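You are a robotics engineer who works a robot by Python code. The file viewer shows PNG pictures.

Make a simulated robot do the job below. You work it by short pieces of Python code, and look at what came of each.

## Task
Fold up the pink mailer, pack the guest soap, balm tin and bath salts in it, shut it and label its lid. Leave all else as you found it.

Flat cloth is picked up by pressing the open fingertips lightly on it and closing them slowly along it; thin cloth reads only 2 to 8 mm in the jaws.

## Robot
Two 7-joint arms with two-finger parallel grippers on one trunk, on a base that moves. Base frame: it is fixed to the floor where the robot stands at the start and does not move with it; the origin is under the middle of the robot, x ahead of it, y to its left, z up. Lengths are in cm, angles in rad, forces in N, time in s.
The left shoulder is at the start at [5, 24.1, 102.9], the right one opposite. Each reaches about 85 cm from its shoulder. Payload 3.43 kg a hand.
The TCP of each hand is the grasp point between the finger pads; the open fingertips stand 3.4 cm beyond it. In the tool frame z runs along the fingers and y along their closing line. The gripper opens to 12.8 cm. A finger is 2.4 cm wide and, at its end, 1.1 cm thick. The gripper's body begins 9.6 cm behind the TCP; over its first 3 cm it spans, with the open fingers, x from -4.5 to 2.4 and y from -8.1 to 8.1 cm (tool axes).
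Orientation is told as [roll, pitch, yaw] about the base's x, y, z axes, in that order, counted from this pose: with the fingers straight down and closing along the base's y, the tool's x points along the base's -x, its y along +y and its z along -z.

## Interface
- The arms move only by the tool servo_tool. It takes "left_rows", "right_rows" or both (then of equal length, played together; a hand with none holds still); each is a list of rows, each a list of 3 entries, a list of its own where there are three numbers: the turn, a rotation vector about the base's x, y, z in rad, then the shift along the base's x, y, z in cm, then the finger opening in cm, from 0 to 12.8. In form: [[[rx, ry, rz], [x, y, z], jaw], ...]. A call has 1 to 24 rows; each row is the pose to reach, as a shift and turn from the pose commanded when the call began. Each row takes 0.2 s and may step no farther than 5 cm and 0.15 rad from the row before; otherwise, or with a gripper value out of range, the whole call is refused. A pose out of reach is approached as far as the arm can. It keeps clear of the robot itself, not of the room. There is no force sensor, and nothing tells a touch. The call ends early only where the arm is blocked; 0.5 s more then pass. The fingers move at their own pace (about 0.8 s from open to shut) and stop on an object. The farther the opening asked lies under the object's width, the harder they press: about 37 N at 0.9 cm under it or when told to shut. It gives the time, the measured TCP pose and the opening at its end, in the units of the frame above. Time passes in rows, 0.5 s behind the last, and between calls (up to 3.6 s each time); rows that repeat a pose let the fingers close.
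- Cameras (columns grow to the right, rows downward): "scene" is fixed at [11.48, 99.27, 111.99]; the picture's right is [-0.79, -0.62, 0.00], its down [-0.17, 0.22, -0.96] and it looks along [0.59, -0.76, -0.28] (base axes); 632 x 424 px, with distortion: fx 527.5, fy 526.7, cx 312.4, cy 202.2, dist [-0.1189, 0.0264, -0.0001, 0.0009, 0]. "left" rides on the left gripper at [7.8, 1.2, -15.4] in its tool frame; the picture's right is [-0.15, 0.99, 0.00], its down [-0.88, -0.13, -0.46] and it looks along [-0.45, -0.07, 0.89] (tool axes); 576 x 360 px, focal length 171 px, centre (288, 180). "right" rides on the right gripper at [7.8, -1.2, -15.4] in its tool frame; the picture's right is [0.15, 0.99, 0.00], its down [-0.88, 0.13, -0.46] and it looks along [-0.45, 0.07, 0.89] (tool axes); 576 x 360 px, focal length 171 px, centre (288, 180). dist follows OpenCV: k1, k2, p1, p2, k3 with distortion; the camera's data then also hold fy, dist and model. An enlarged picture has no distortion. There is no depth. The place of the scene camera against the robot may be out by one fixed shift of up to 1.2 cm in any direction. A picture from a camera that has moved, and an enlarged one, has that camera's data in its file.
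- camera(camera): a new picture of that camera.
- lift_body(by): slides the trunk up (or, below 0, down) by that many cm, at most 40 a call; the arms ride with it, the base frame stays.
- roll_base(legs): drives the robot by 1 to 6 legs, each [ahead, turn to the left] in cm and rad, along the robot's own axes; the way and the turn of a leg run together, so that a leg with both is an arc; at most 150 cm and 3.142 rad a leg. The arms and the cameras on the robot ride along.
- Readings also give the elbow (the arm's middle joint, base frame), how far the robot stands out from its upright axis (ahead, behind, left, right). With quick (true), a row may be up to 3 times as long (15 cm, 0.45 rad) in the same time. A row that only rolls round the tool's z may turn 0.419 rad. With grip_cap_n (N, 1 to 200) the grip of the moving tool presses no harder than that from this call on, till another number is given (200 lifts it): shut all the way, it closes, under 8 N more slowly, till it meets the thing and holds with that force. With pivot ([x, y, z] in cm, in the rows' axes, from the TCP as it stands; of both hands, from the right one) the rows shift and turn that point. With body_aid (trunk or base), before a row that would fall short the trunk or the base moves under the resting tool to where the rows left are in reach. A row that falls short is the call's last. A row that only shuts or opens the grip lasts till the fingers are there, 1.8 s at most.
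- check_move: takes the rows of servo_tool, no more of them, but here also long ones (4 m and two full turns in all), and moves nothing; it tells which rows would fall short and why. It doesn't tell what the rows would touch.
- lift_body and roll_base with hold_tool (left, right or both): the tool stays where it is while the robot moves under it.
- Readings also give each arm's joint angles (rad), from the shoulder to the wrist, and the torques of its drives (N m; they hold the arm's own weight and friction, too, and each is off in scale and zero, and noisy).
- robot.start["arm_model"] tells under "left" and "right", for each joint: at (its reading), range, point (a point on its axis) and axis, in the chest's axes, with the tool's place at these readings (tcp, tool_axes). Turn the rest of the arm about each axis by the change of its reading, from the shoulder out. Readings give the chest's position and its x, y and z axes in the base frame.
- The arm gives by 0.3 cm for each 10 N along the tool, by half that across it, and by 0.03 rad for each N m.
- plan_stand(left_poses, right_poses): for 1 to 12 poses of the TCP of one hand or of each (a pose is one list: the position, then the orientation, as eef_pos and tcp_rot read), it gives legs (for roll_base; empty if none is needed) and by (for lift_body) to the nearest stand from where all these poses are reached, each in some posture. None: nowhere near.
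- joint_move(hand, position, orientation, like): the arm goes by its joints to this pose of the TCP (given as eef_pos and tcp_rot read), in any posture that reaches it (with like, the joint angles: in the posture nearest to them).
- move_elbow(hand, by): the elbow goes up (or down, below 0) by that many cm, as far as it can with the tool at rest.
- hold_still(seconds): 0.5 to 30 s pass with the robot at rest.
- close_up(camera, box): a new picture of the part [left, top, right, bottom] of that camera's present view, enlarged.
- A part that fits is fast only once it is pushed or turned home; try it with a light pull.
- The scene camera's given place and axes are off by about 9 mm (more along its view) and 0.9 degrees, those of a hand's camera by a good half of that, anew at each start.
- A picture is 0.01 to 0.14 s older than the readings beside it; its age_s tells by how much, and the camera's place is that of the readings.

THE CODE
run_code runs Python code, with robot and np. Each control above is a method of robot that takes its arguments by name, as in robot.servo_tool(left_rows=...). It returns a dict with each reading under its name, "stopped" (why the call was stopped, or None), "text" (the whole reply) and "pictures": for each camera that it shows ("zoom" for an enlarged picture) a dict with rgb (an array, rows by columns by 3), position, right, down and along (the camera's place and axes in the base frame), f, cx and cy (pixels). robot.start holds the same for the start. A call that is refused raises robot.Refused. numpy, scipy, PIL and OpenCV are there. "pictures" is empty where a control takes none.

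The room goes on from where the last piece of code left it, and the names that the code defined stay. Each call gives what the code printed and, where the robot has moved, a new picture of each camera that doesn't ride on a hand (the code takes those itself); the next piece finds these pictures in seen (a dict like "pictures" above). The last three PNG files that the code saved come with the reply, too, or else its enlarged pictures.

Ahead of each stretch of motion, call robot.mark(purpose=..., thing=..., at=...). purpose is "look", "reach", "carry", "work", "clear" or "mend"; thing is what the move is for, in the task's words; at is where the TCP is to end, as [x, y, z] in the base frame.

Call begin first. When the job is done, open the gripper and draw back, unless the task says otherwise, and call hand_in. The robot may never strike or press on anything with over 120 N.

Request:
begin()

```text
The code runs in /workdir/runs/start0.
t: 0.0
left_eef_pos: [30.07, 22.06, 102.32]
left_tcp_rot: [0.001, 0.001, 0.0]
left_width: 12.8
left_joint angles: [-0.246, 2.325, 0.874, 2.082, -0.695, 1.581, -2.189]
left_joint torques: [6.04, 3.72, 3.97, -4.32, -0.02, -0.01, 0.12]
left_elbow: [11.66, 45.52, 124.31]
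right_eef_pos: [43.41, -7.72, 98.68]
right_tcp_rot: [0.0, -0.001, -0.001]
right_width: 12.83
right_joint angles: [1.759, 0.354, -1.19, 1.569, -1.377, 2.011, -1.848]
right_joint torques: [12.48, 0.23, 6.26, 0.41, 0.03, 0.07, 0.11]
right_elbow: [34.06, -33.06, 109.13]
trunk travel left (down, up): [-20.0, 20.1]
robot x, y, heading: [-0.16, 0.21, 0.002]
stands out: [47.9, 28.0, 52.8, 40.0]
chest position: [-0.09, -0.05, 102.84]
chest axes: [[1.0, 0.0, 0.0], [0.0, 1.0, 0.0], [0.0, 0.0, 1.0]]
at 0 s; pictures: scene
```

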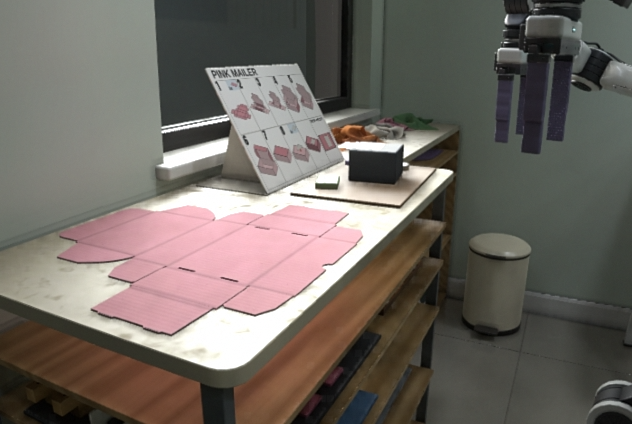

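```python
import numpy as np, cv2, json
from PIL import Image
print(robot.start.keys())
print(robot.start['text'])
for k,v in robot.start['pictures'].items():
    print(k,{a:b for a,b in v.items() if a!='rgb'})
print(robot.start['arm_model'])
def save(p,name):
    Image.fromarray(np.asarray(p['rgb']).astype(np.uint8)).save(name)
r=robot.close_up(camera='scene',box=[195,55,355,200])
print(r['text'])
print({a:b for a,b in r['pictures']['zoom'].items() if a!='rgb'}, r['pictures']['zoom']['rgb'].shape)
save(r['pictures']['zoom'],'z1.png')
r=robot.camera(camera='left'); save(r['pictures']['left'],'l.png'); L0=r['pictures']['left']
r=robot.camera(camera='right'); save(r['pictures']['right'],'r.png'); R0=r['pictures']['right']
```

```text
dict_keys(['stopped', 'text', 't', 'left_eef_pos', 'left_tcp_rot', 'left_width', 'left_joint angles', 'left_joint torques', 'left_elbow', 'right_eef_pos', 'right_tcp_rot', 'right_width', 'right_joint angles', 'right_joint torques', 'right_elbow', 'trunk travel left (down, up)', 'robot x, y, heading', 'stands out', 'chest position', 'chest axes', 'pictures', 'arm_model'])
t: 0.0
left_eef_pos: [30.07, 22.06, 102.32]
left_tcp_rot: [0.001, 0.001, 0.0]
left_width: 12.8
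left_joint angles: [-0.246, 2.325, 0.874, 2.082, -0.695, 1.581, -2.189]
left_joint torques: [6.04, 3.72, 3.97, -4.32, -0.02, -0.01, 0.12]
left_elbow: [11.66, 45.52, 124.31]
right_eef_pos: [43.41, -7.72, 98.68]
right_tcp_rot: [0.0, -0.001, -0.001]
right_width: 12.83
right_joint angles: [1.759, 0.354, -1.19, 1.569, -1.377, 2.011, -1.848]
right_joint torques: [12.48, 0.23, 6.26, 0.41, 0.03, 0.07, 0.11]
right_elbow: [34.06, -33.06, 109.13]
trunk travel left (down, up): [-20.0, 20.1]
robot x, y, heading: [-0.16, 0.21, 0.002]
stands out: [47.9, 28.0, 52.8, 40.0]
chest position: [-0.09, -0.05, 102.84]
chest axes: [[1.0, 0.0, 0.0], [0.0, 1.0, 0.0], [0.0, 0.0, 1.0]]
scene {'position': array([ 11.48,  99.27, 111.99]), 'right': array([-0.7862, -0.618 ,  0.    ]), 'down': array([-0.1715,  0.2181, -0.9607]), 'along': array([ 0.5938, -0.7553, -0.2775]), 'f': 527.5, 'cx': 312.4, 'cy': 202.2, 'fy': 526.7, 'dist': array([-1.189e-01,  2.640e-02, -1.000e-04,  9.000e-04,  0.000e+00]), 'model': 'radial', 'age_s': 0.114}
right {'position': array([ 35.62,  -9.02, 113.97]), 'right': array([-1.455e-01,  9.893e-01, -4.000e-04]), 'down': array([0.8801, 0.1296, 0.4569]), 'along': array([ 0.4521,  0.0661, -0.8895]), 'f': 170.7, 'cx': 288.0, 'cy': 180.0, 'age_s': 0.021}
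left {'position': array([ 22.51,  23.28, 117.82]), 'right': array([ 1.460e-01,  9.893e-01, -4.000e-04]), 'down': array([ 0.8804, -0.1297,  0.456 ]), 'along': array([ 0.4511, -0.067 , -0.8899]), 'f': 170.7, 'cx': 288.0, 'cy': 180.0, 'age_s': 0.037}
{'left': {'at': [-0.24679, 2.3246, 0.87424, 2.08288, -0.69551, 1.58162, -2.18847], 'range': [[-1.15192, 2.96706], [-0.40143, 2.56563], [-2.56563, 2.56563], [0.03491, 2.51327], [-2.86234, 2.86234], [-2.00713, 2.00713], [-3.00197, 3.00197]], 'point': [[5.0, 17.67, 0.0], [5.0, 24.11, 0.0], [6.55, 30.9, 6.17], [11.7, 45.67, 21.35], [18.3, 38.6, 22.99], [30.12, 21.98, 23.21], [30.12, 21.97, 17.71]], 'axis': [[0.0, -1.0, 0.0], [0.9697, 0.0, -0.2442], [-0.1672, -0.729, -0.6637], [0.6296, 0.4391, -0.6409], [-0.5795, 0.8149, -0.011], [0.8149, 0.5795, -0.0003], [0.0001, 0.0003, 1.0]], 'slides': [False, False, False, False, False, False, False], 'tcp': [30.12, 21.97, -0.39], 'tool_axes': [[-1.0, -0.0004, 0.0001], [-0.0004, 1.0, -0.0003], [-0.0001, -0.0003, -1.0]]}, 'right': {'at': [1.75859, 0.3543, -1.19031, 1.56905, -1.37672, 2.00992, -1.849], 'range': [[-1.15192, 2.96706], [-0.40143, 2.56563], [-2.56563, 2.56563], [0.03491, 2.51327], [-2.86234, 2.86234], [-2.00713, 2.00713], [-3.00197, 3.00197]], 'point': [[5.0, -17.68, 0.0], [5.0, -24.12, 0.0], [13.57, -27.34, 1.63], [34.06, -33.13, 6.28], [38.29, -25.47, 10.71], [43.36, -7.72, 19.39], [43.36, -7.72, 13.89]], 'axis': [[0.0, -1.0, 0.0], [0.1868, 0.0, -0.9824], [0.9214, -0.347, 0.1752], [-0.3, -0.3483, 0.8881], [0.2487, 0.8702, 0.4253], [-0.9615, 0.2748, 0.0001], [-0.0001, 0.0001, -1.0]], 'slides': [False, False, False, False, False, False, False], 'tcp': [43.36, -7.72, -4.21], 'tool_axes': [[-1.0, 0.0002, 0.0001], [0.0002, 1.0, 0.0001], [-0.0001, 0.0001, -1.0]]}}
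2.86 times; it has an f, cx and cy of its own
{'position': array([ 11.48,  99.27, 111.99]), 'right': array([-0.7862, -0.618 ,  0.    ]), 'down': array([-0.1715,  0.2181, -0.9607]), 'along': array([ 0.5938, -0.7553, -0.2775]), 'f': 1506.4, 'cx': 424.9, 'cy': 427.5, 'age_s': 0.114} (421, 632, 3)
at 0 s; pictures: z1.png, l.png, r.png
```

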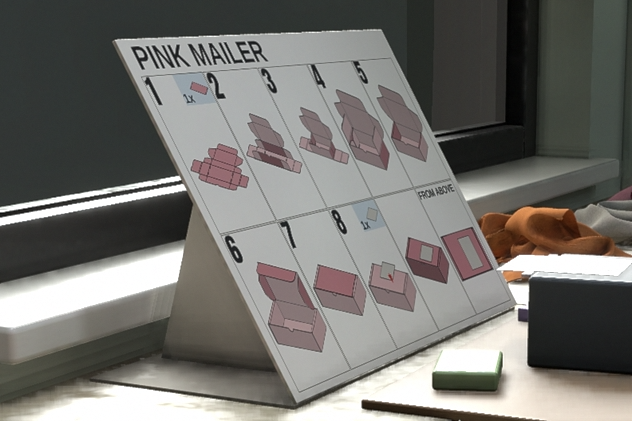

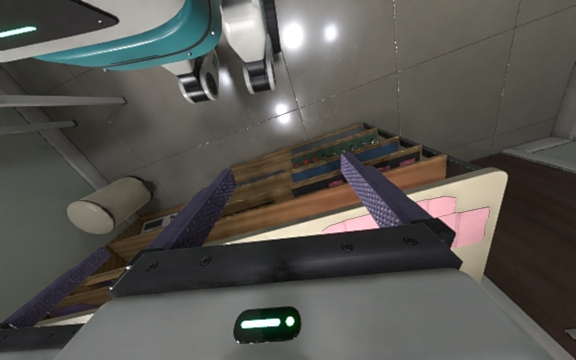

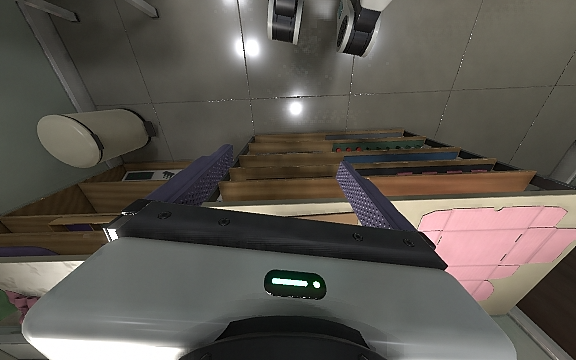

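```python
def zoom(cam,box,name=None):
    r=robot.close_up(camera=cam,box=box)
    p=r['pictures']['zoom']
    if name: save(p,name)
    return p
Z1=zoom('scene',[225,70,320,135],'z1.png')
Z2=zoom('scene',[245,115,340,180],'z2.png')
Z3=zoom('scene',[300,120,450,220],'z3.png')
```

```text
at 0 s; pictures: z1.png, z2.png, z3.png
```

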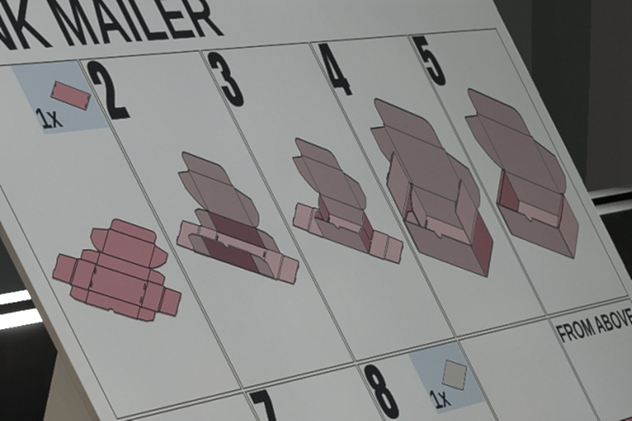

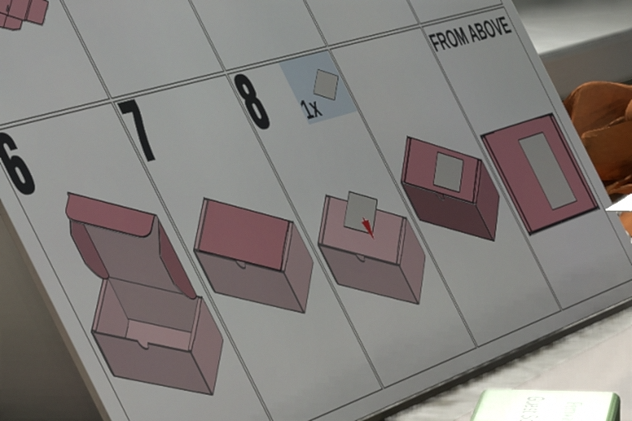

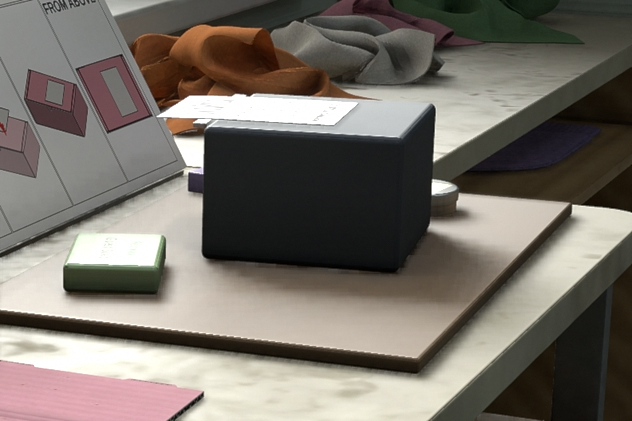

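```python
ZA=zoom('scene',[50,180,230,300],'z1.png')
ZB=zoom('scene',[190,185,370,305],'z2.png')
ZC=zoom('scene',[85,240,295,350],'z3.png')
```

```text
at 0 s; pictures: z1.png, z2.png, z3.png
```

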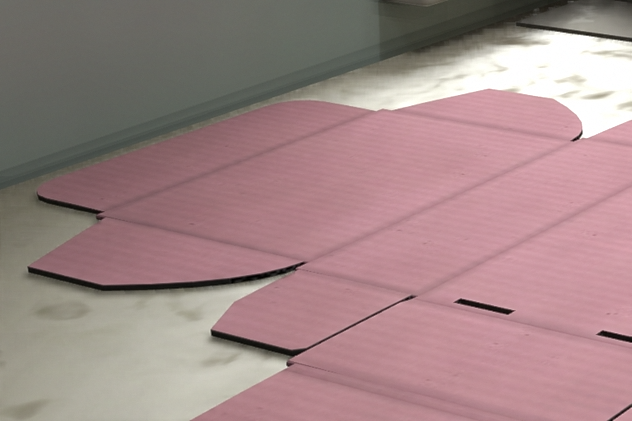

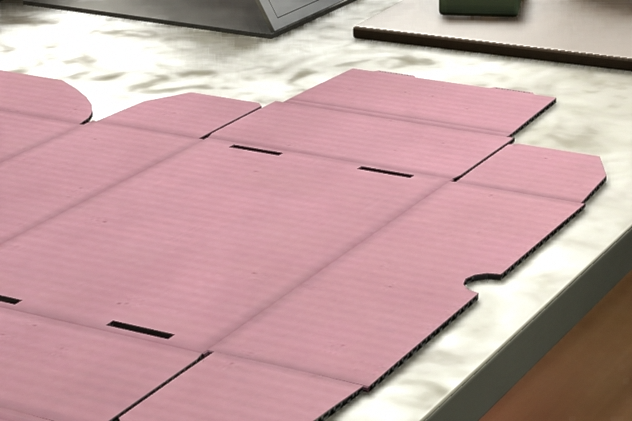

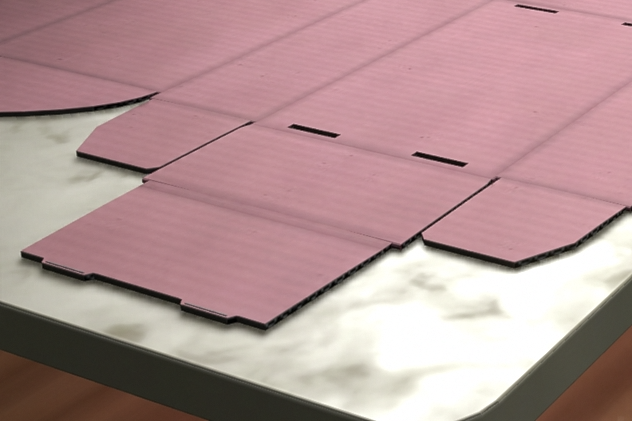

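```python
S0=robot.start['pictures']['scene']
RZ=zoom('right',[400,185,576,310],'z1.png')
LZ=zoom('left',[390,160,520,260],'z2.png')
print({a:b for a,b in RZ.items() if a!='rgb'},RZ['rgb'].shape)
print({a:b for a,b in LZ.items() if a!='rgb'},LZ['rgb'].shape)
print({a:b for a,b in ZC.items() if a!='rgb'},ZC['rgb'].shape)
```

```text
{'position': array([ 35.62,  -9.02, 113.97]), 'right': array([-1.455e-01,  9.893e-01, -4.000e-04]), 'down': array([0.8801, 0.1296, 0.4569]), 'along': array([ 0.4521,  0.0661, -0.8895]), 'f': 491.7, 'cx': -253.4, 'cy': -14.4, 'age_s': 0.021} (360, 576, 3)
{'position': array([ 22.51,  23.28, 117.82]), 'right': array([ 1.460e-01,  9.893e-01, -4.000e-04]), 'down': array([ 0.8804, -0.1297,  0.456 ]), 'along': array([ 0.4511, -0.067 , -0.8899]), 'f': 614.6, 'cx': -313.2, 'cy': 72.0, 'age_s': 0.037} (360, 576, 3)
{'position': array([ 11.48,  99.27, 111.99]), 'right': array([-0.7862, -0.618 ,  0.    ]), 'down': array([-0.1715,  0.2181, -0.9607]), 'along': array([ 0.5938, -0.7553, -0.2775]), 'f': 1531.0, 'cx': 682.3, 'cy': -66.5, 'age_s': 0.114} (421, 632, 3)
at 0 s; pictures: z1.png, z2.png
```

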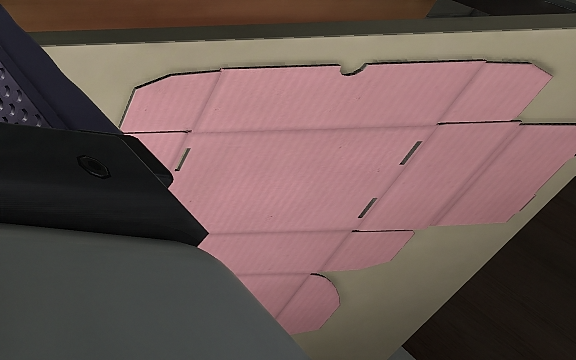

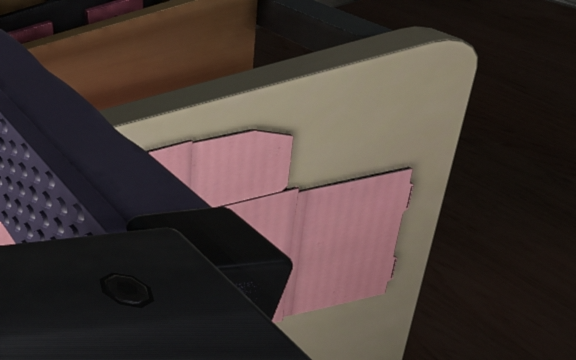

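```python
def ray(p,u,v):
    fx=p['f']; fy=p.get('fy',fx)
    x=(u-p['cx'])/fx; y=(v-p['cy'])/fy
    if 'dist' in p and p['dist'] is not None:
        K=np.array([[fx,0,p['cx']],[0,fy,p['cy']],[0,0,1.]])
        x,y=cv2.undistortPoints(np.array([[[u,v]]],float),K,np.array(p['dist'],float))[0,0]
    d=np.array(p['along'])+x*np.array(p['right'])+y*np.array(p['down'])
    return np.array(p['position'],float), d/np.linalg.norm(d)
def tri(*obs):
    A=np.zeros((3,3));b=np.zeros(3);rs=[]
    for p,u,v in obs:
        o,d=ray(p,u,v);M=np.eye(3)-np.outer(d,d);A+=M;b+=M@o;rs.append((o,d))
    X=np.linalg.solve(A,b)
    return X.round(2),[round(float(np.linalg.norm(np.cross(X-o,d))),2) for o,d in rs]
def onz(p,u,v,z):
    o,d=ray(p,u,v);return o+d*(z-o[2])/d[2]
def proj(p,X):
    X=np.atleast_2d(np.array(X,float))-np.array(p['position'])
    c=np.stack([X@np.array(p['right']),X@np.array(p['down']),X@np.array(p['along'])],1)
    x=c[:,0]/c[:,2];y=c[:,1]/c[:,2]
    if 'dist' in p and p['dist'] is not None:
        k1,k2,p1,p2,k3=p['dist'];r2=x*x+y*y;f=1+k1*r2+k2*r2*r2+k3*r2**3
        x,y=x*f+2*p1*x*y+p2*(r2+2*x*x), y*f+p1*(r2+2*y*y)+2*p2*x*y
    return np.stack([p['f']*x+p['cx'],p.get('fy',p['f'])*y+p['cy']],1)
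print('front slot L',tri((ZC,440,159),(RZ,411,153)))
print('back slot L',tri((ZC,314,131),(RZ,368,208)))
print('front slot R',tri((ZB,385,172),(RZ,183,159)))
print('ear corner',tri((ZC,515,262),(RZ,552,76),(LZ,293,135)))
print('inner wall corner',tri((ZC,267,324),(LZ,411,169)))
print('inner wall corner b',tri((ZC,21,253),(RZ,508,221),(LZ,387,292)))
print('notch',tri((ZB,466,283),(RZ,351,75)))
```

```text
front slot L (array([60.36, 54.84, 81.93]), [0.44, 0.44])
back slot L (array([67.54, 56.38, 81.89]), [0.47, 0.47])
front slot R (array([64.2 , 35.18, 81.94]), [0.57, 0.57])
ear corner (array([50.87, 60.11, 82.21]), [0.18, 0.76, 0.68])
inner wall corner (array([54.83, 69.23, 82.68]), [0.3, 0.3])
inner wall corner b (array([67.28, 71.81, 82.14]), [0.15, 0.82, 0.73])
notch (array([53.25, 43.31, 81.95]), [0.4, 0.4])
at 0 s; pictures: none, as the robot has not moved
```

```python
def ortho(pics,z,x0,x1,y0,y1,s=10,grid=5,name=None):
    # picture: up = +x, left = +y
    H=int((x1-x0)*s);W=int((y1-y0)*s)
    xs=x1-(np.arange(H)+.5)/s; ys=y1-(np.arange(W)+.5)/s
    X,Y=np.meshgrid(xs,ys,indexing='ij')
    P=np.stack([X.ravel(),Y.ravel(),np.full(X.size,z)],1)
    out=np.zeros((H,W,3),np.uint8)
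    for p in pics:
        uv=proj(p,P).reshape(H,W,2).astype(np.float32)
        im=np.asarray(p['rgb']).astype(np.uint8)
        front=(((P-np.array(p['position']))@np.array(p['along']))>0).reshape(H,W)
        ok=front&(uv[...,0]>1)&(uv[...,0]<im.shape[1]-2)&(uv[...,1]>1)&(uv[...,1]<im.shape[0]-2)
        w=cv2.remap(im,uv[...,0],uv[...,1],cv2.INTER_CUBIC)
        out[ok]=w[ok]
    if grid:
        for x in np.arange(np.ceil(x0/grid)*grid,x1,grid):
            r=int((x1-x)*s);cv2.line(out,(0,r),(8,r),(255,255,0),1);cv2.putText(out,'%g'%x,(10,r+4),0,0.4,(255,255,0),1)
            for y in np.arange(np.ceil(y0/grid)*grid,y1,grid):
                cv2.circle(out,(int((y1-y)*s),r),1,(0,0,255),-1)
        for y in np.arange(np.ceil(y0/grid)*grid,y1,grid):
            c=int((y1-y)*s);cv2.line(out,(c,0),(c,8),(255,255,0),1);cv2.putText(out,'%g'%y,(c-8,20),0,0.4,(255,255,0),1)
    if name: Image.fromarray(out).save(name)
    return out
tiles=[]
for (l,t) in [(50,180),(140,180),(230,180),(280,200),(50,240),(140,240),(230,240),(80,290),(170,290)]:
    tiles.append(zoom('scene',[l,t,l+106,t+71]))
ortho([S0]+tiles,82.0,40,105,5,85,s=12,name='o1.png')
ortho([S0,Z3],82.0,35,110,-45,90,s=7,name='o2.png')
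ortho([R0,RZ],82.0,40,105,5,85,s=12,name='o3.png');
```

```text
at 0 s; pictures: o1.png, o2.png, o3.png
```

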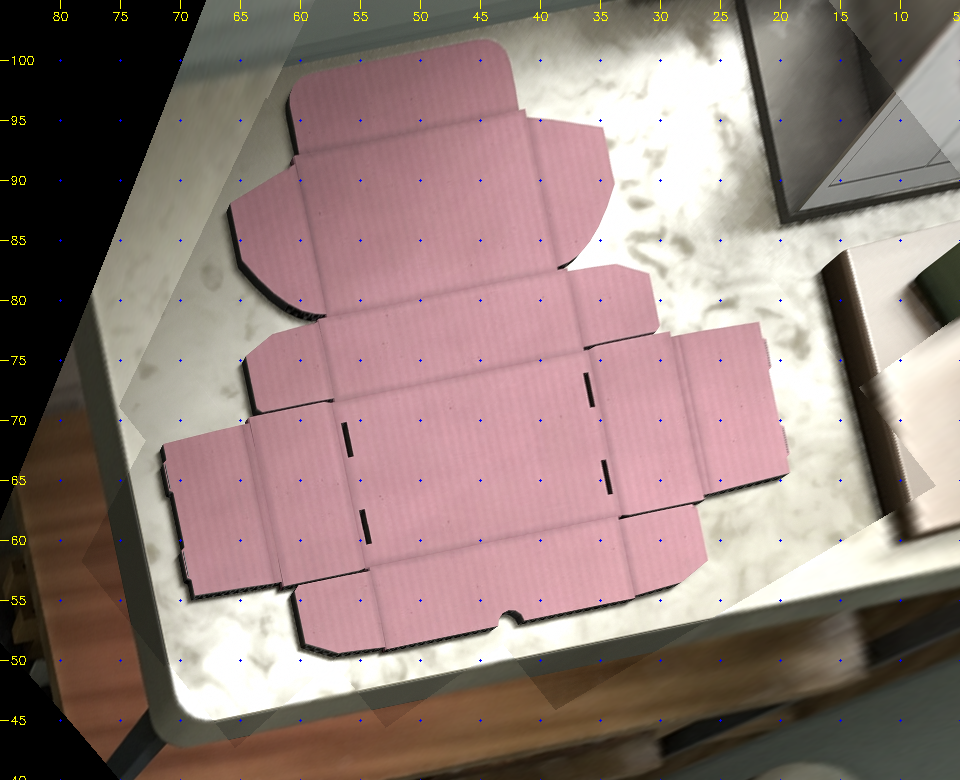

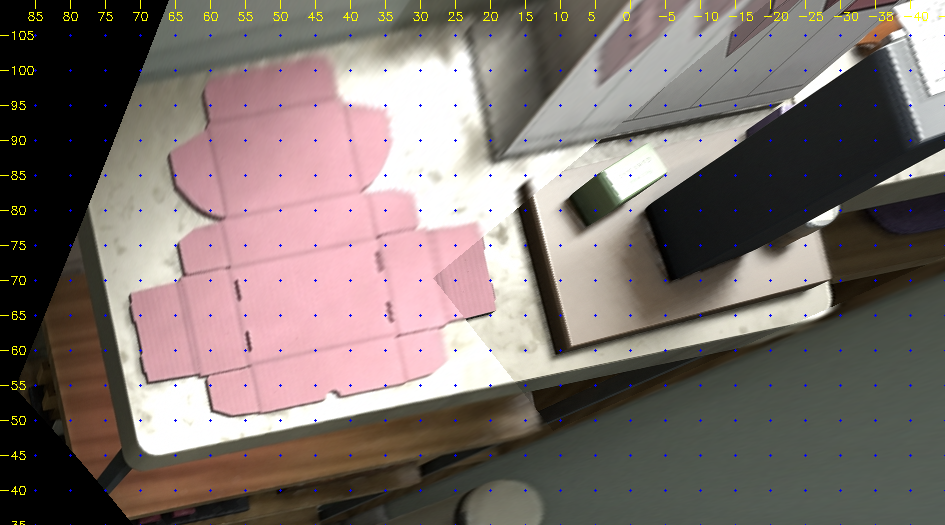

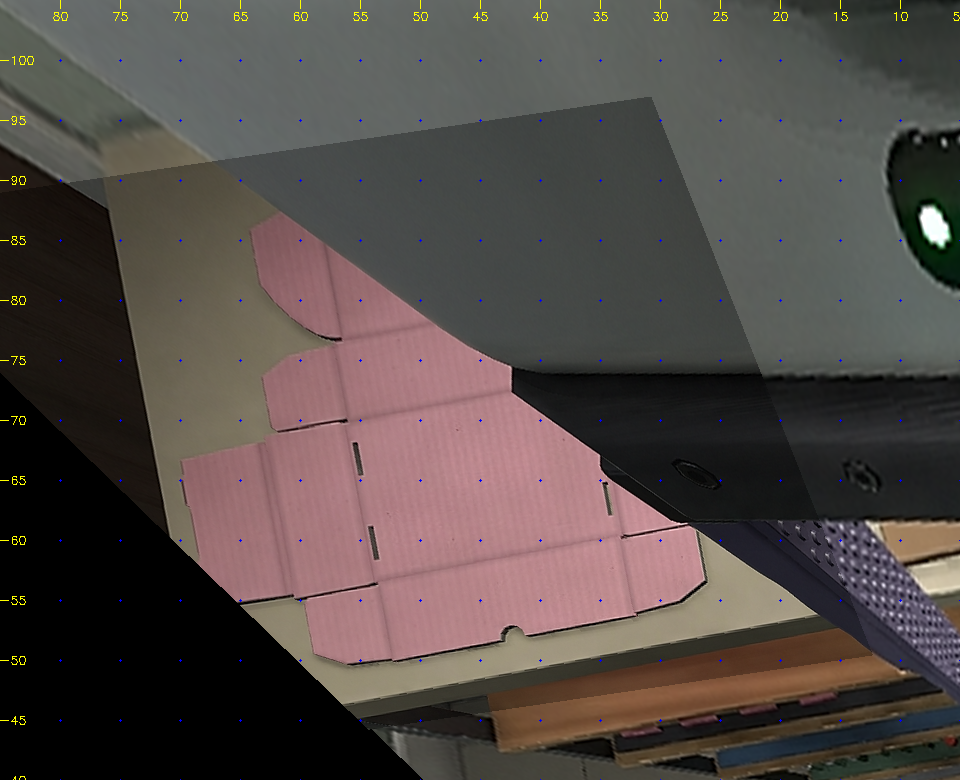

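```python
# board corners
BL=onz(Z1:=zoom('scene',[195,55,355,200]),299,405,81.8); BR=onz(Z1,515,306,81.8)
print(BL,BR)
e=(BR-BL)/np.linalg.norm(BR-BL); n=np.cross([0,0,1],e)
def onplane(p,u,v,P0,N):
    o,d=ray(p,u,v);return o+d*((P0-o)@N)/(d@N)
TL=onplane(Z1,113,40,BL,e);TR=onplane(Z1,384,28,BR,e);print(TL,TR)
bt=[zoom('scene',[l,t,l+75,t+50]) for l in (200,245,280) for t in (60,95,125,150)]
def rect(pics,O,U,V,W,H):
    a,b=np.meshgrid((np.arange(W)+.5)/W,(np.arange(H)+.5)/H)
    P=O+a.ravel()[:,None]*U+b.ravel()[:,None]*V
    out=np.zeros((H,W,3),np.uint8)
    for p in pics:
        uv=proj(p,P).reshape(H,W,2).astype(np.float32);im=np.asarray(p['rgb']).astype(np.uint8)
        ok=(uv[...,0]>1)&(uv[...,0]<im.shape[1]-2)&(uv[...,1]>1)&(uv[...,1]<im.shape[0]-2)
        out[ok]=cv2.remap(im,uv[...,0],uv[...,1],cv2.INTER_CUBIC)[ok]
    return out
Wd=np.linalg.norm(BR-BL);Hd=np.linalg.norm(TL-BL);print(Wd,Hd)
o=rect([Z1]+bt,TL,BR-BL,BL-TL,int(Wd*45),int(Hd*45))
h=o.shape[0]
Image.fromarray(o[:h*11//20]).save('b1.png');Image.fromarray(o[h//2:]).save('b2.png')
```

```text
[87.43601883 18.16998494 81.8       ] [ 96.09799965 -22.96904181  81.8       ]
[102.72269952  21.38865454 108.52881396] [110.38835582 -19.96015218 108.58829829]
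42.04104463449851 30.95919791945398
at 0 s; pictures: b1.png, b2.png
```

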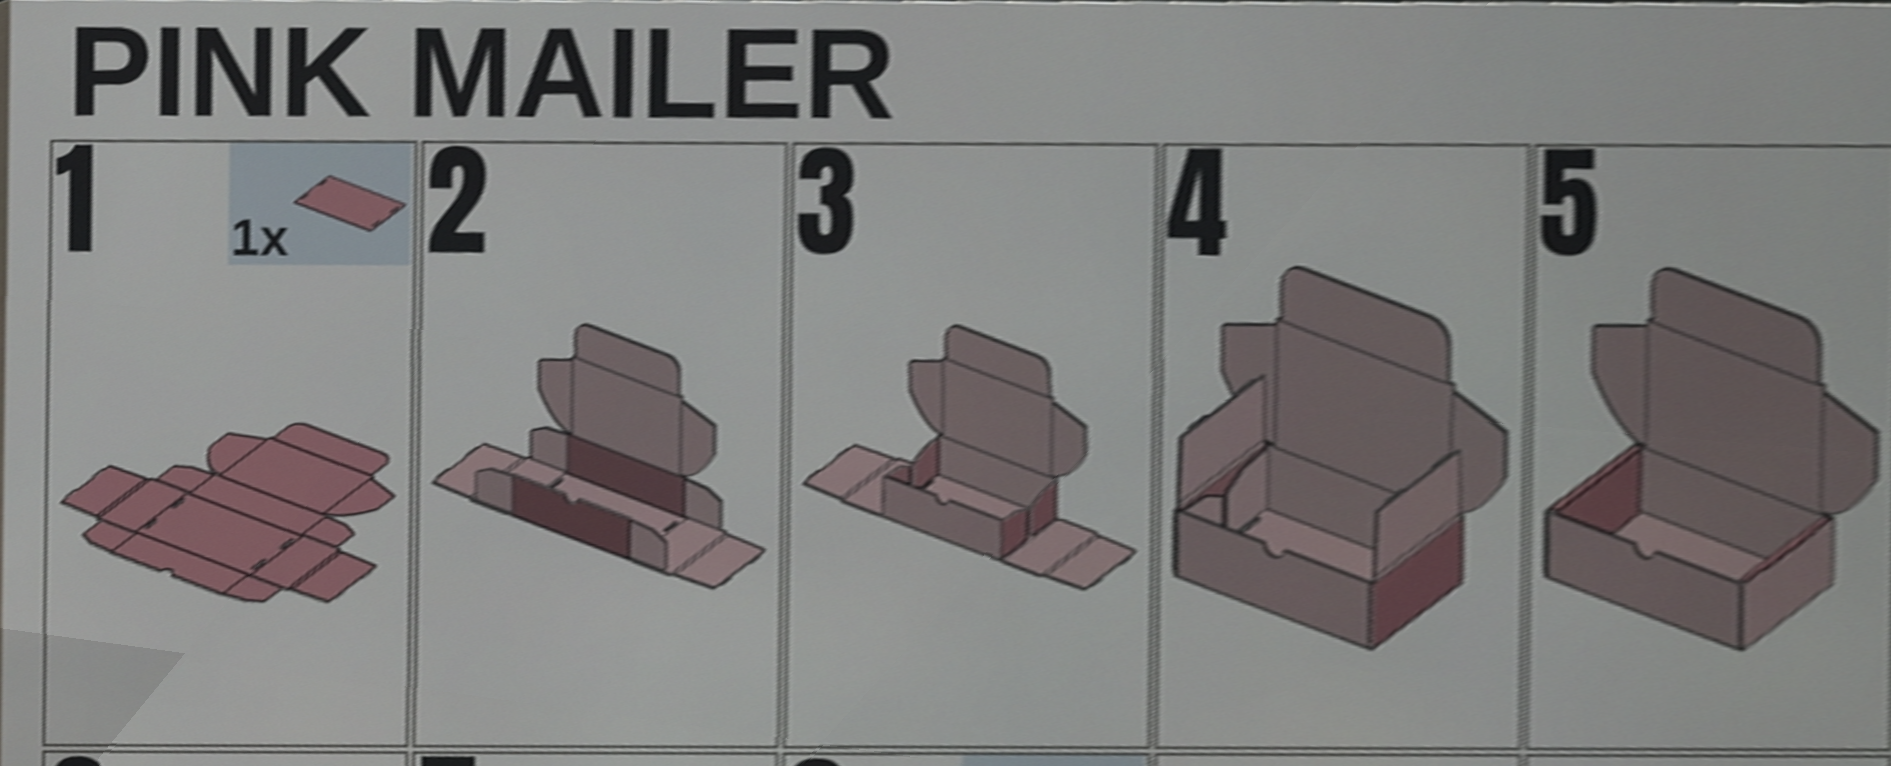

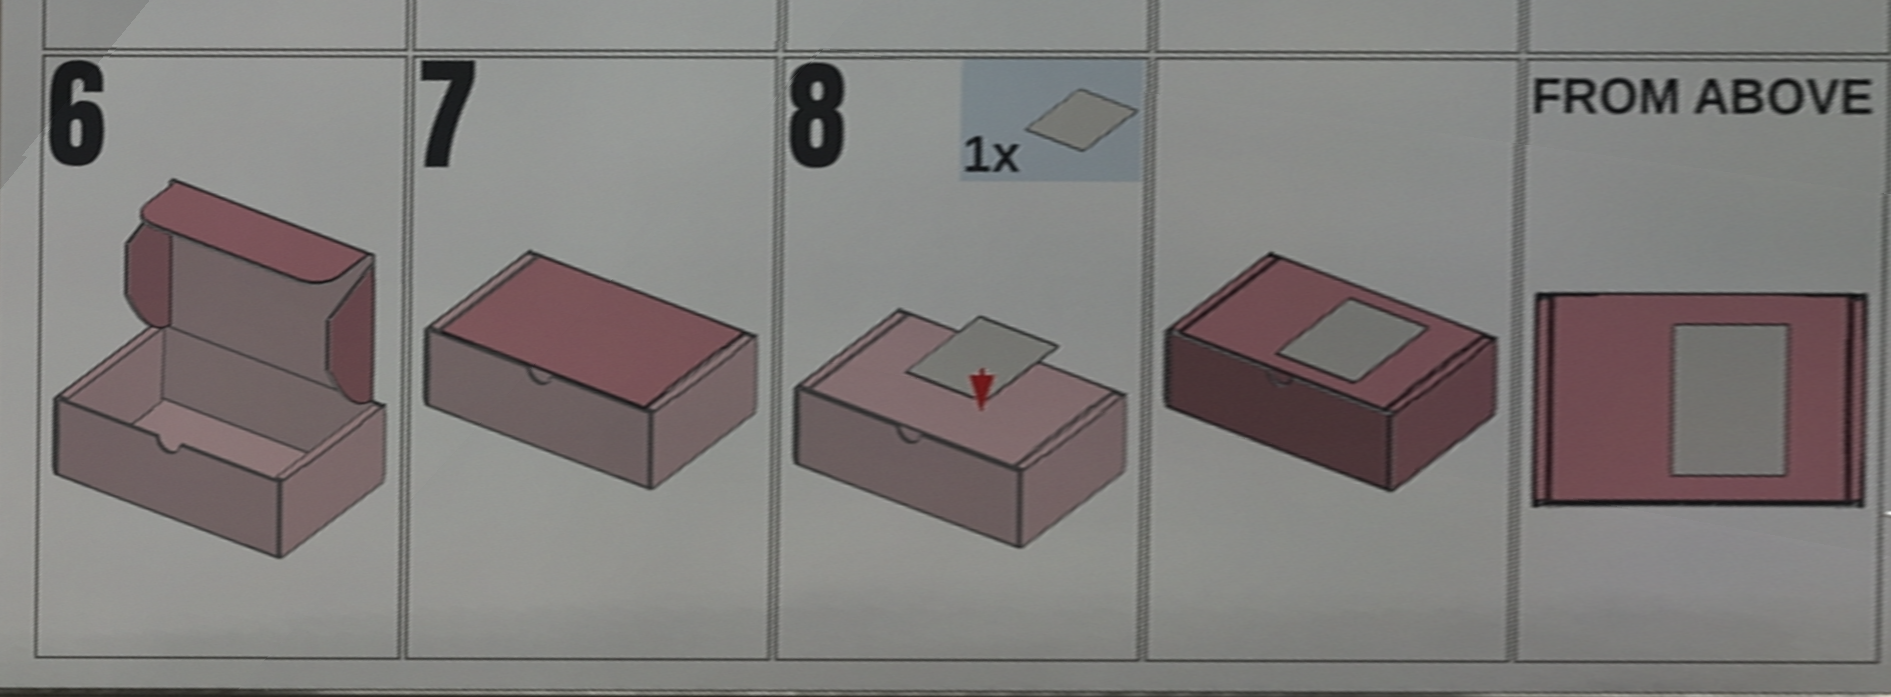

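```python
G1=zoom('scene',[452,0,632,160],'z1.png')
G2=zoom('scene',[485,95,591,166],'z2.png')
G3=zoom('scene',[140,285,246,356],'z3.png')
```

```text
at 0 s; pictures: z1.png, z2.png, z3.png
```

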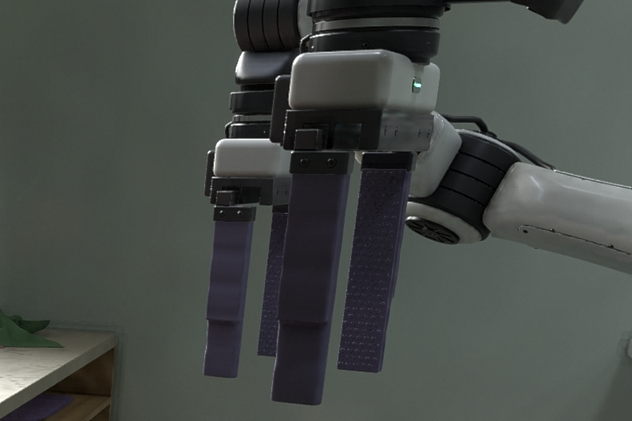

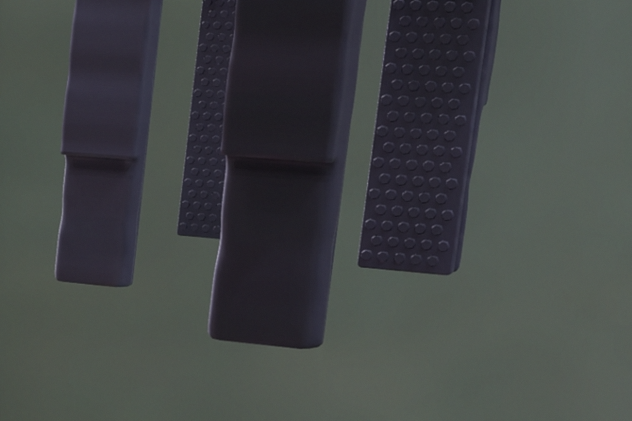

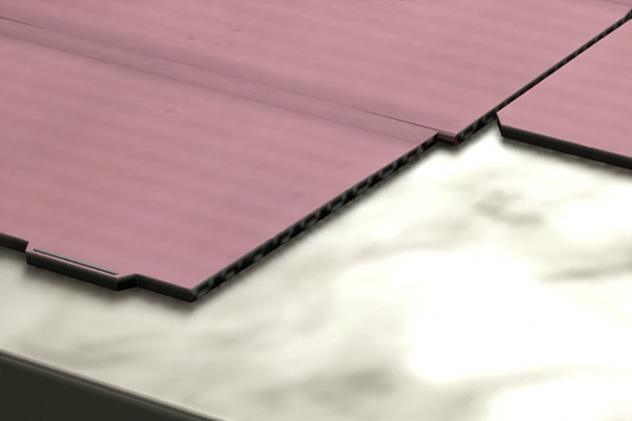

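```python
from scipy.spatial.transform import Rotation as Rot, Slerp
from scipy.optimize import least_squares
AM=robot.start['arm_model']
R0T=np.diag([-1.,1,-1])
def rpy2R(rpy): return Rot.from_euler('xyz',rpy).as_matrix()@R0T
def R2rpy(R): return Rot.from_matrix(R@R0T.T).as_euler('xyz')
def rv(v): return Rot.from_rotvec(v).as_matrix()
def unit(v): v=np.array(v,float);return v/np.linalg.norm(v)
def rodr(a,t):
    K=np.array([[0,-a[2],a[1]],[a[2],0,-a[0]],[-a[1],a[0],0]]);return np.eye(3)+np.sin(t)*K+(1-np.cos(t))*K@K
_AM={h:dict(ax=[unit(a) for a in AM[h]['axis']],pt=np.array(AM[h]['point']),at=np.array(AM[h]['at']),tcp=np.array(AM[h]['tcp']),R=Rot.from_matrix(np.array(AM[h]['tool_axes']).T).as_matrix(),rng=np.array(AM[h]['range'])) for h in ('left','right')}
def fk(h,q,full=False):
    m=_AM[h];R=np.eye(3);t=np.zeros(3);pts=[];axs=[]
    for i in range(7):
        a=m['ax'][i];p=m['pt'][i]
        pts.append(R@p+t);axs.append(R@a)
        Ri=rodr(a,q[i]-m['at'][i]);t=R@(p-Ri@p)+t;R=R@Ri
    P=R@m['tcp']+t;RR=R@m['R']
    return (P,RR,np.array(pts),np.array(axs)) if full else (P,RR)
def ik(h,P,R,q0,iters=60,center=0.0):
    m=_AM[h];q=np.array(q0,float);lo=m['rng'][:,0]+.03;hi=m['rng'][:,1]-.03
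    for it in range(iters):
        p,r,pts,axs=fk(h,q,True)
        e=np.r_[(P-p)/30,Rot.from_matrix(R@r.T).as_rotvec()]
        if np.linalg.norm(e)<5e-4 and (center==0 or it>8):break
        J=np.vstack([np.cross(axs,p-pts).T/30,axs.T])
        x=(q-(lo+hi)/2)/((hi-lo)/2)
        w=1/(1+4*np.abs(x)**8/(1.02-np.minimum(np.abs(x),1))*0.1)
        Jw=J*w;Ji=(Jw.T@np.linalg.inv(Jw@J.T+1e-4*np.eye(6)))
        dq=Ji@e
        if center and it<8: dq+=(np.eye(7)-Ji@J)@(-center*x**3)
        s=np.abs(dq).max()
        if s>.3:dq*=.3/s
        q=np.clip(q+dq,lo,hi)
    p,r=fk(h,q);return q,np.linalg.norm(P-p)+30*np.linalg.norm(Rot.from_matrix(R@r.T).as_rotvec())
for h in ('left','right'):
    p,r,pts,axs=fk(h,robot.start[h+'_joint angles'],True);print(p,np.linalg.norm(pts[3]-pts[1]),np.linalg.norm(pts[5]-pts[3]))
    print(fk(h,np.zeros(7),True))
print('wheel',onz(R0,285,42,8),onz(R0,355,55,8),onz(L0,258,92,8),onz(L0,197,101,8))
Image.fromarray(cv2.resize(np.asarray(L0['rgb']).astype(np.uint8),None,fx=2,fy=2)).save('l.png')
```

```text
[30.14080584 21.95116322 -0.35518373] 31.073237726864953 30.0661286669317
(array([  5.0071731 ,  24.11719544, -84.60866261]), array([[-1.00000000e+00, -3.51625838e-06,  2.21866691e-05],
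       [-3.51502573e-06,  9.99999998e-01,  5.55582454e-05],
       [-2.21868645e-05,  5.55581674e-05, -9.99999998e-01]]), array([[  5.        ,  17.67      ,   0.        ],
       [  5.        ,  24.11      ,   0.        ],
       [  4.99715173,  24.10107547,  -9.30459092],
       [  7.00574383,  24.1038488 , -31.00881517],
       [  5.00695494,  24.1047814 , -40.61294668],
       [  5.0119627 ,  24.10606424, -61.00866126],
       [  5.00496046,  24.11076019, -66.50866389]]), array([[ 0.00000000e+00, -1.00000000e+00,  0.00000000e+00],
       [ 9.99999996e-01,  0.00000000e+00,  8.92915221e-05],
       [-1.47596003e-04, -7.65626899e-05,  9.99999986e-01],
       [ 1.47899852e-05, -9.99999996e-01, -8.42510758e-05],
       [-3.21232660e-05, -1.03541927e-04,  9.99999994e-01],
       [ 8.67799942e-05, -9.99999991e-01, -1.00238950e-04],
       [-2.21266691e-05, -5.55782451e-05,  9.99999998e-01]]))
[43.35613948 -7.73205275 -4.18615862] 31.066092404440788 30.06709487405712
(array([  5.01063671, -24.11530035, -84.60209783]), array([[-9.99999967e-01, -3.65062418e-05,  2.55477282e-04],
       [-3.65071384e-05,  9.99999999e-01, -3.50480589e-06],
       [-2.55477154e-04, -3.51413252e-06, -9.99999967e-01]]), array([[  5.        , -17.68      ,   0.        ],
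       [  5.        , -24.12      ,   0.        ],
       [  5.00145648, -24.11347962,  -9.29893302],
       [  7.00188016, -24.11319706, -31.00112197],
       [  5.00413356, -24.11073474, -40.60333018],
       [  5.00241961, -24.11408782, -61.0020994 ],
       [  5.00420232, -24.11342716, -66.50209907]]), array([[ 0.00000000e+00, -1.00000000e+00,  0.00000000e+00],
       [-9.99999994e-01,  0.00000000e+00, -1.09742147e-04],
       [ 1.08702191e-04, -5.52803007e-05, -9.99999993e-01],
       [ 2.00053100e-05, -1.00000000e+00,  2.00645269e-05],
       [ 1.49740619e-04, -2.83314719e-05, -9.99999988e-01],
       [ 5.81073982e-05, -9.99999998e-01, -2.01003815e-05],
       [ 2.55467282e-04, -3.51480625e-06, -9.99999967e-01]]))
wheel [ 13.99889221 -13.7390603    8.        ] [14.02431419 22.09823686  8.        ] [19.73482811  6.29284345  8.        ] [ 19.09965889 -30.03444866   8.        ]
at 0 s; pictures: l.png
```

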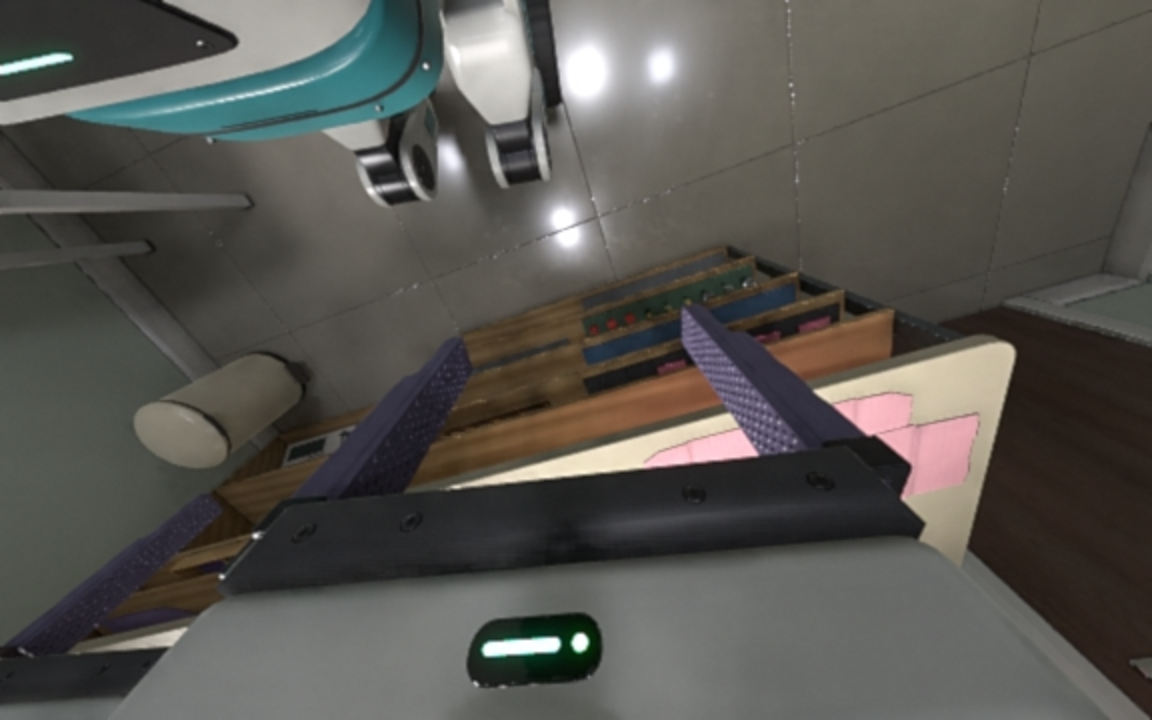

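```python
U=np.array([1.,0,0]);V=np.array([0,1.,0]);Z=np.array([0,0,1.])
d2r=np.pi/180
def Rzx(z,x):
    z=unit(z);x=np.array(x,float);x=unit(x-z*(x@z));return np.stack([x,np.cross(z,x),z],1)
def interp(keys,dp=3,da=.12):
    out=[keys[0]]
    for (p0,r0),(p1,r1) in zip(keys[:-1],keys[1:]):
        w=Rot.from_matrix(r1@r0.T).as_rotvec();n=max(1,int(np.ceil(max(np.linalg.norm(p1-p0)/dp,np.linalg.norm(w)/da))))
        out+=[(p0+(p1-p0)*i/n,rv(w*i/n)@r0) for i in range(1,n+1)]
    return out
def follow(h,path,q,chest,verbose=0):
    worst=0;mm=9;qs=[]
    for i,(p,r) in enumerate(path):
        q,e=ik(h,p-chest,r,q,center=0.03);worst=max(worst,e)
        rg=_AM[h]['rng'];m=np.minimum(q-rg[:,0],rg[:,1]-q);mm=min(mm,m.min());qs.append(q)
        if verbose and i%verbose==0:
            pts=fk(h,q,True)[2];print(i,q.round(2),round(e,2),'elb',pts[3].round(),'wr',pts[5].round())
    return round(worst,2),round(mm,2),qs
def seq1(h,vg):
    s=1 if h=='right' else -1
    keys=[]
    uc=-14
    R=Rzx(U,s*V);P=np.array([-20.7,vg,0.15])
    k=[(P-8*U,R),(P,R)]
    piv=np.array([uc+7,0,0.15])
    for a in list(range(10,131,10))+list(range(120,-1,-10)):
        Ra=rv(V*a*d2r);k.append((piv+Ra@(P-piv)-U*6*a/130,Ra@R))
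    lam=45*d2r;R2=Rzx(U*np.cos(lam)+s*V*np.sin(lam),s*V);P2=np.array([uc-7-3,-s*7,0.15])-3.4*R2[:,2]
    k.append((P2,R2));piv=np.array([uc-7,0,0.15])
    for a in list(range(10,121,10))+[105,90]:
        Ra=rv(V*a*d2r);k.append((piv+Ra@(P2-piv)+U*7*min(a,90)/90,Ra@R2))
    return k
for h in ('right','left'):
  s=1 if h=='right' else -1
  for D in (62,68):
    for v0 in (-8,0):
      for zc in (110,122):
        chest=np.array([-D,v0,zc-81.7])
        q0=np.array(robot.start[h+'_joint angles']);p0,r0=fk(h,q0)
        path=interp([(p0+chest,r0)]+seq1(h,-s*5))
        w,m,qs=follow(h,path,q0,chest);print(h,D,v0,zc,w,m,len(path))
```

```text
right 62 -8 110 198.18 0.03 111
right 62 -8 122 201.28 0.03 111
right 62 0 110 45.76 0.03 111
right 62 0 122 47.23 0.03 111
right 68 -8 110 209.63 0.03 111
right 68 -8 122 161.43 0.03 111
right 68 0 110 194.2 0.03 111
right 68 0 122 147.41 0.03 111
left 62 -8 110 200.24 0.03 111
left 62 -8 122 176.01 0.03 111
left 62 0 110 76.18 0.03 111
left 62 0 122 56.31 0.03 111
left 68 -8 110 184.56 0.03 111
left 68 -8 122 203.16 0.03 111
left 68 0 110 105.8 0.03 111
left 68 0 122 114.98 0.03 111
at 0 s; pictures: none, as the robot has not moved
```

```python
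def Rx_(t): c,s=np.cos(t),np.sin(t);o=np.ones_like(c);z=0*c;return np.moveaxis(np.array([[o,z,z],[z,c,-s],[z,s,c]]),[0,1],[-2,-1])
def Ry_(t): c,s=np.cos(t),np.sin(t);o=np.ones_like(c);z=0*c;return np.moveaxis(np.array([[c,z,s],[z,o,z],[-s,z,c]]),[0,1],[-2,-1])
def Rz_(t): c,s=np.cos(t),np.sin(t);o=np.ones_like(c);z=0*c;return np.moveaxis(np.array([[c,-s,z],[s,c,z],[z,z,o]]),[0,1],[-2,-1])
def wrap(a): return (a+np.pi)%(2*np.pi)-np.pi
def aik(h,P,R,n=72):
    s=1 if h=='left' else -1
    S=np.array([5,24.11*s,0]);W=P-23.6*R[:,2]-S;d=np.linalg.norm(W)
    l1=np.hypot(2,31);l2=np.hypot(2,30);off=np.arctan2(2,31)+np.arctan2(2,30)
    c=(d*d-l1*l1-l2*l2)/(2*l1*l2)
    if abs(c)>1:return np.zeros((0,7)),np.zeros((0,3))
    q4=np.arccos(c)+off
    E0=np.array([2,0,-31.]);R4=Ry_(np.array(-q4));W0=E0+R4@np.array([-2,0,-30.])
    a=unit(W0);b=unit(W);ax=np.cross(a,b);Ra=rv(unit(ax)*np.arccos(np.clip(a@b,-1,1)))
    Rs=Rot.from_rotvec(np.linspace(0,2*np.pi,n,endpoint=False)[:,None]*b).as_matrix()@Ra
    E=Rs@E0+S
    e=Rot.from_matrix(Rs).as_euler('YXZ')
    Rw=np.swapaxes(Rs@R4,1,2)@R@R0T.T
    w=Rot.from_matrix(Rw).as_euler('ZYZ')
    Q=[];EE=[]
    for sb in (0,1):
        ee=e if sb==0 else np.stack([e[:,0]+np.pi,np.pi-e[:,1],e[:,2]+np.pi],1)
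        for wb in (0,1):
            ww=w if wb==0 else np.stack([w[:,0]+np.pi,-w[:,1],w[:,2]+np.pi],1)
            q=np.stack([-ee[:,0],s*ee[:,1],s*ee[:,2],np.full(n,q4),s*ww[:,0],-ww[:,1],s*ww[:,2]],1)
            Q.append(wrap(q));EE.append(E)
    Q=np.vstack(Q);EE=np.vstack(EE);rg=_AM[h]['rng']
    ok=((Q>rg[:,0])&(Q<rg[:,1])).all(1)
    return Q[ok],EE[ok]
import warnings;warnings.filterwarnings('ignore')
for h in ('left','right'):
    q0=np.array(robot.start[h+'_joint angles']);p0,r0=fk(h,q0);Q,E=aik(h,p0,r0,360);i=np.abs(Q-q0).sum(1).argmin();print(Q[i].round(2),q0,len(Q))
def margin(h,Q): rg=_AM[h]['rng'];return np.minimum(Q-rg[:,0],rg[:,1]-Q).min(-1)
def dp(h,path,chest,q0=None,Rc=np.eye(3),maxstep=.45,verbose=0):
    s=1 if h=='left' else -1
    prev=None;hist=[]
    for i,(p,r) in enumerate(path):
        Q,E=aik(h,Rc.T@(p-chest),Rc.T@r,120)
        ok=(s*E[:,1]>21)|(E[:,0]>22) if len(Q) else np.zeros(0,bool)
        Q=Q[ok];E=E[ok]
        if len(Q)==0:return ('unreachable',i),None
        m=margin(h,Q);c=0.02/(m+.02)
        if prev is None:
            cost=c+(0 if q0 is None else np.where(np.abs(Q-q0).max(1)<.3,np.abs(Q-q0).sum(1)*5,1e9));bp=None
        else:
            D=np.abs(Q[:,None]-prev[0][None]);T=np.where(D.max(2)<maxstep,(D**2).sum(2)*3,1e9)+prev[1][None]
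            bp=T.argmin(1);cost=T.min(1)+c
        if cost.min()>1e8:return ('break',i),None
        prev=(Q,cost);hist.append((Q,E,bp))
    j=prev[1].argmin();qs=[];es=[]
    for Q,E,bp in hist[::-1]:
        qs.append(Q[j]);es.append(E[j])
        if bp is not None:j=bp[j]
    qs=np.array(qs[::-1]);es=np.array(es[::-1])
    if verbose:
        for i in range(0,len(qs),verbose):print(i,qs[i].round(2),es[i].round())
    return ('ok',round(float(margin(h,qs).min()),2),round(float(prev[1].min()),1)),qs
for h in ('right','left'):
  s=1 if h=='right' else -1
  for D in (62,68):
    for v0 in (-8,0):
      for zc in (103,122):
        chest=np.array([-D,v0,zc-81.7])
        path=interp(seq1(h,-s*5))
        print(h,D,v0,zc,dp(h,path,chest)[0],len(path))
```

```text
[-0.24  2.33  0.87  2.08 -0.69  1.58 -2.19] [-0.246  2.325  0.874  2.082 -0.695  1.581 -2.189] 204
[ 1.76  0.36 -1.2   1.57 -1.37  2.01 -1.85] [ 1.759  0.354 -1.19   1.569 -1.377  2.011 -1.848] 171
right 62 -8 103 ('break', 9) 93
right 62 -8 122 ('break', 17) 93
right 62 0 103 ('break', 10) 93
right 62 0 122 ('break', 17) 93
right 68 -8 103 ('unreachable', 22) 93
right 68 -8 122 ('break', 16) 93
right 68 0 103 ('unreachable', 23) 93
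right 68 0 122 ('break', 16) 93
left 62 -8 103 ('unreachable', 5) 93
left 62 -8 122 ('break', 17) 93
left 62 0 103 ('break', 10) 93
left 62 0 122 ('break', 17) 93
left 68 -8 103 ('break', 23) 93
left 68 -8 122 ('break', 16) 93
left 68 0 103 ('unreachable', 23) 93
left 68 0 122 ('break', 16) 93
at 0 s; pictures: none, as the robot has not moved
```

```python
chest=np.array([-68,0,115-81.7])
path=interp(seq1('right',-5),dp=2,da=.06)
for i,(p,r) in enumerate(path[:50:2]):
    Q,E=aik('right',p-chest,r,120)
    ok=(-E[:,1]>21)|(E[:,0]>22)
    W=p-23.6*r[:,2]-chest
    print(2*i,W.round(),round(np.linalg.norm(W-[5,-24.1,0])),len(Q),ok.sum(),Q[ok][margin('right',Q[ok]).argmax()].round(2) if ok.any() else None)
```

```text
0 [ 16.  -5. -33.] 40 67 50 [ 0.09  0.38 -1.32  1.86  1.74  1.33  0.06]
2 [ 20.  -5. -33.] 41 73 55 [ 0.17  0.36 -1.29  1.8   1.81  1.28  0.07]
4 [ 24.  -5. -33.] 43 86 69 [ 0.29  0.35 -1.3   1.73  1.91  1.26  0.1 ]
6 [ 24.  -5. -29.] 39 94 76 [ 0.38  0.39 -1.36  1.88  2.15  1.36 -0.03]
8 [ 24.  -5. -25.] 37 96 78 [ 0.41  0.39 -1.31  1.99  2.33  1.41 -0.17]
10 [ 25.  -5. -20.] 34 98 78 [ 0.13  0.22 -0.94  2.08 -0.76 -1.26  2.56]
12 [ 26.  -5. -16.] 33 98 80 [ 0.35  0.27 -1.04  2.13 -0.51 -1.5   2.58]
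14 [ 28.  -5. -13.] 33 100 82 [ 1.74  0.21 -2.19  2.14  0.49 -1.52 -2.47]
16 [31. -5. -9.] 33 99 81 [ 1.85  0.24 -2.16  2.12  0.68 -1.37 -2.54]
18 [33. -5. -6.] 35 98 81 [ 1.9   0.28 -2.11  2.07 -2.27  1.26  0.44]
20 [36. -5. -3.] 37 94 82 [ 1.89  0.33 -2.01  1.98 -2.1   1.23  0.24]
22 [40. -5. -1.] 40 71 67 [ 1.84  0.36 -1.9   1.87 -1.93  1.25  0.03]
24 [43. -5.  1.] 43 69 69 [ 1.82  0.35 -1.84  1.73 -1.77  1.28 -0.15]
26 [47. -5.  3.] 46 78 78 [ 1.83  0.31 -1.83  1.56 -1.6   1.3  -0.31]
28 [51. -5.  4.] 50 74 74 [ 1.85  0.25 -1.87  1.37 -1.42  1.33 -0.48]
30 [55. -5.  4.] 54 74 74 [ 1.81  0.17 -1.85  1.14 -1.3   1.42 -0.65]
32 [59. -5.  4.] 57 76 76 [ 1.78  0.05 -1.89  0.84  1.97 -1.53  2.31]
34 [63. -5.  4.] 61 126 126 [ 1.63 -0.2  -1.58  0.24  1.69 -1.78  2.02]
36 [67. -5.  3.] 65 0 0 None
38 [71. -5.  1.] 68 0 0 None
40 [74. -5. -1.] 72 0 0 None
42 [77. -5. -3.] 75 0 0 None
44 [77. -5. -3.] 75 0 0 None
46 [74. -5. -1.] 72 0 0 None
48 [71. -5.  1.] 68 0 0 None
at 0 s; pictures: none, as the robot has not moved
```

```python
def seq2(lam=45,amax=125,flip=False):
    uc=-13;lam*=d2r
    R=Rzx(U*np.cos(lam)+V*np.sin(lam),-V if flip else V);P=np.array([uc-4.5,-8,0.15])-3.4*R[:,2]
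    k=[(P-9*R[:,2],R),(P,R)]
    piv=np.array([uc+7,0,0.15])
    A=list(np.linspace(0,amax,13))
    for a in A[1:]+A[-2::-1]:
        Ra=rv(V*a*d2r);k.append((piv+Ra@(P-piv)-U*5*a/amax,Ra@R))
    P2=np.array([uc-7-3,-7,0.15])-3.4*R[:,2]
    k.append((P2,R));piv=np.array([uc-7,0,0.15])
    for a in A[1:]+[105,90]:
        Ra=rv(V*a*d2r);k.append((piv+Ra@(P2-piv)+U*8*min(a,90)/90,Ra@R))
    return k
for D in (52,56):
  for v0 in (-8,-2):
    for zc in (103,112,122):
        chest=np.array([-D,v0,zc-81.7])
        path=interp(seq2(),dp=2,da=.08)
        print(D,v0,zc,dp('right',path,chest)[0],dp('right',interp(seq2(flip=True),dp=2,da=.08),chest)[0],len(path))
```

```text
52 -8 103 ('unreachable', 0) ('unreachable', 0) 126
52 -8 112 ('unreachable', 12) ('unreachable', 12) 126
52 -8 122 ('ok', 0.12, 13.1) ('ok', 0.12, 13.1) 126
52 -2 103 ('unreachable', 1) ('unreachable', 1) 126
52 -2 112 ('unreachable', 11) ('unreachable', 11) 126
52 -2 122 ('ok', 0.1, 13.3) ('ok', 0.1, 13.3) 126
56 -8 103 ('unreachable', 0) ('unreachable', 0) 126
56 -8 112 ('ok', 0.01, 22.1) ('ok', 0.01, 21.8) 126
56 -8 122 ('ok', 0.23, 14.4) ('ok', 0.23, 14.3) 126
56 -2 103 ('unreachable', 7) ('unreachable', 7) 126
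56 -2 112 ('unreachable', 15) ('unreachable', 15) 126
56 -2 122 ('ok', 0.21, 12.0) ('ok', 0.21, 12.0) 126
at 0 s; pictures: none, as the robot has not moved
```

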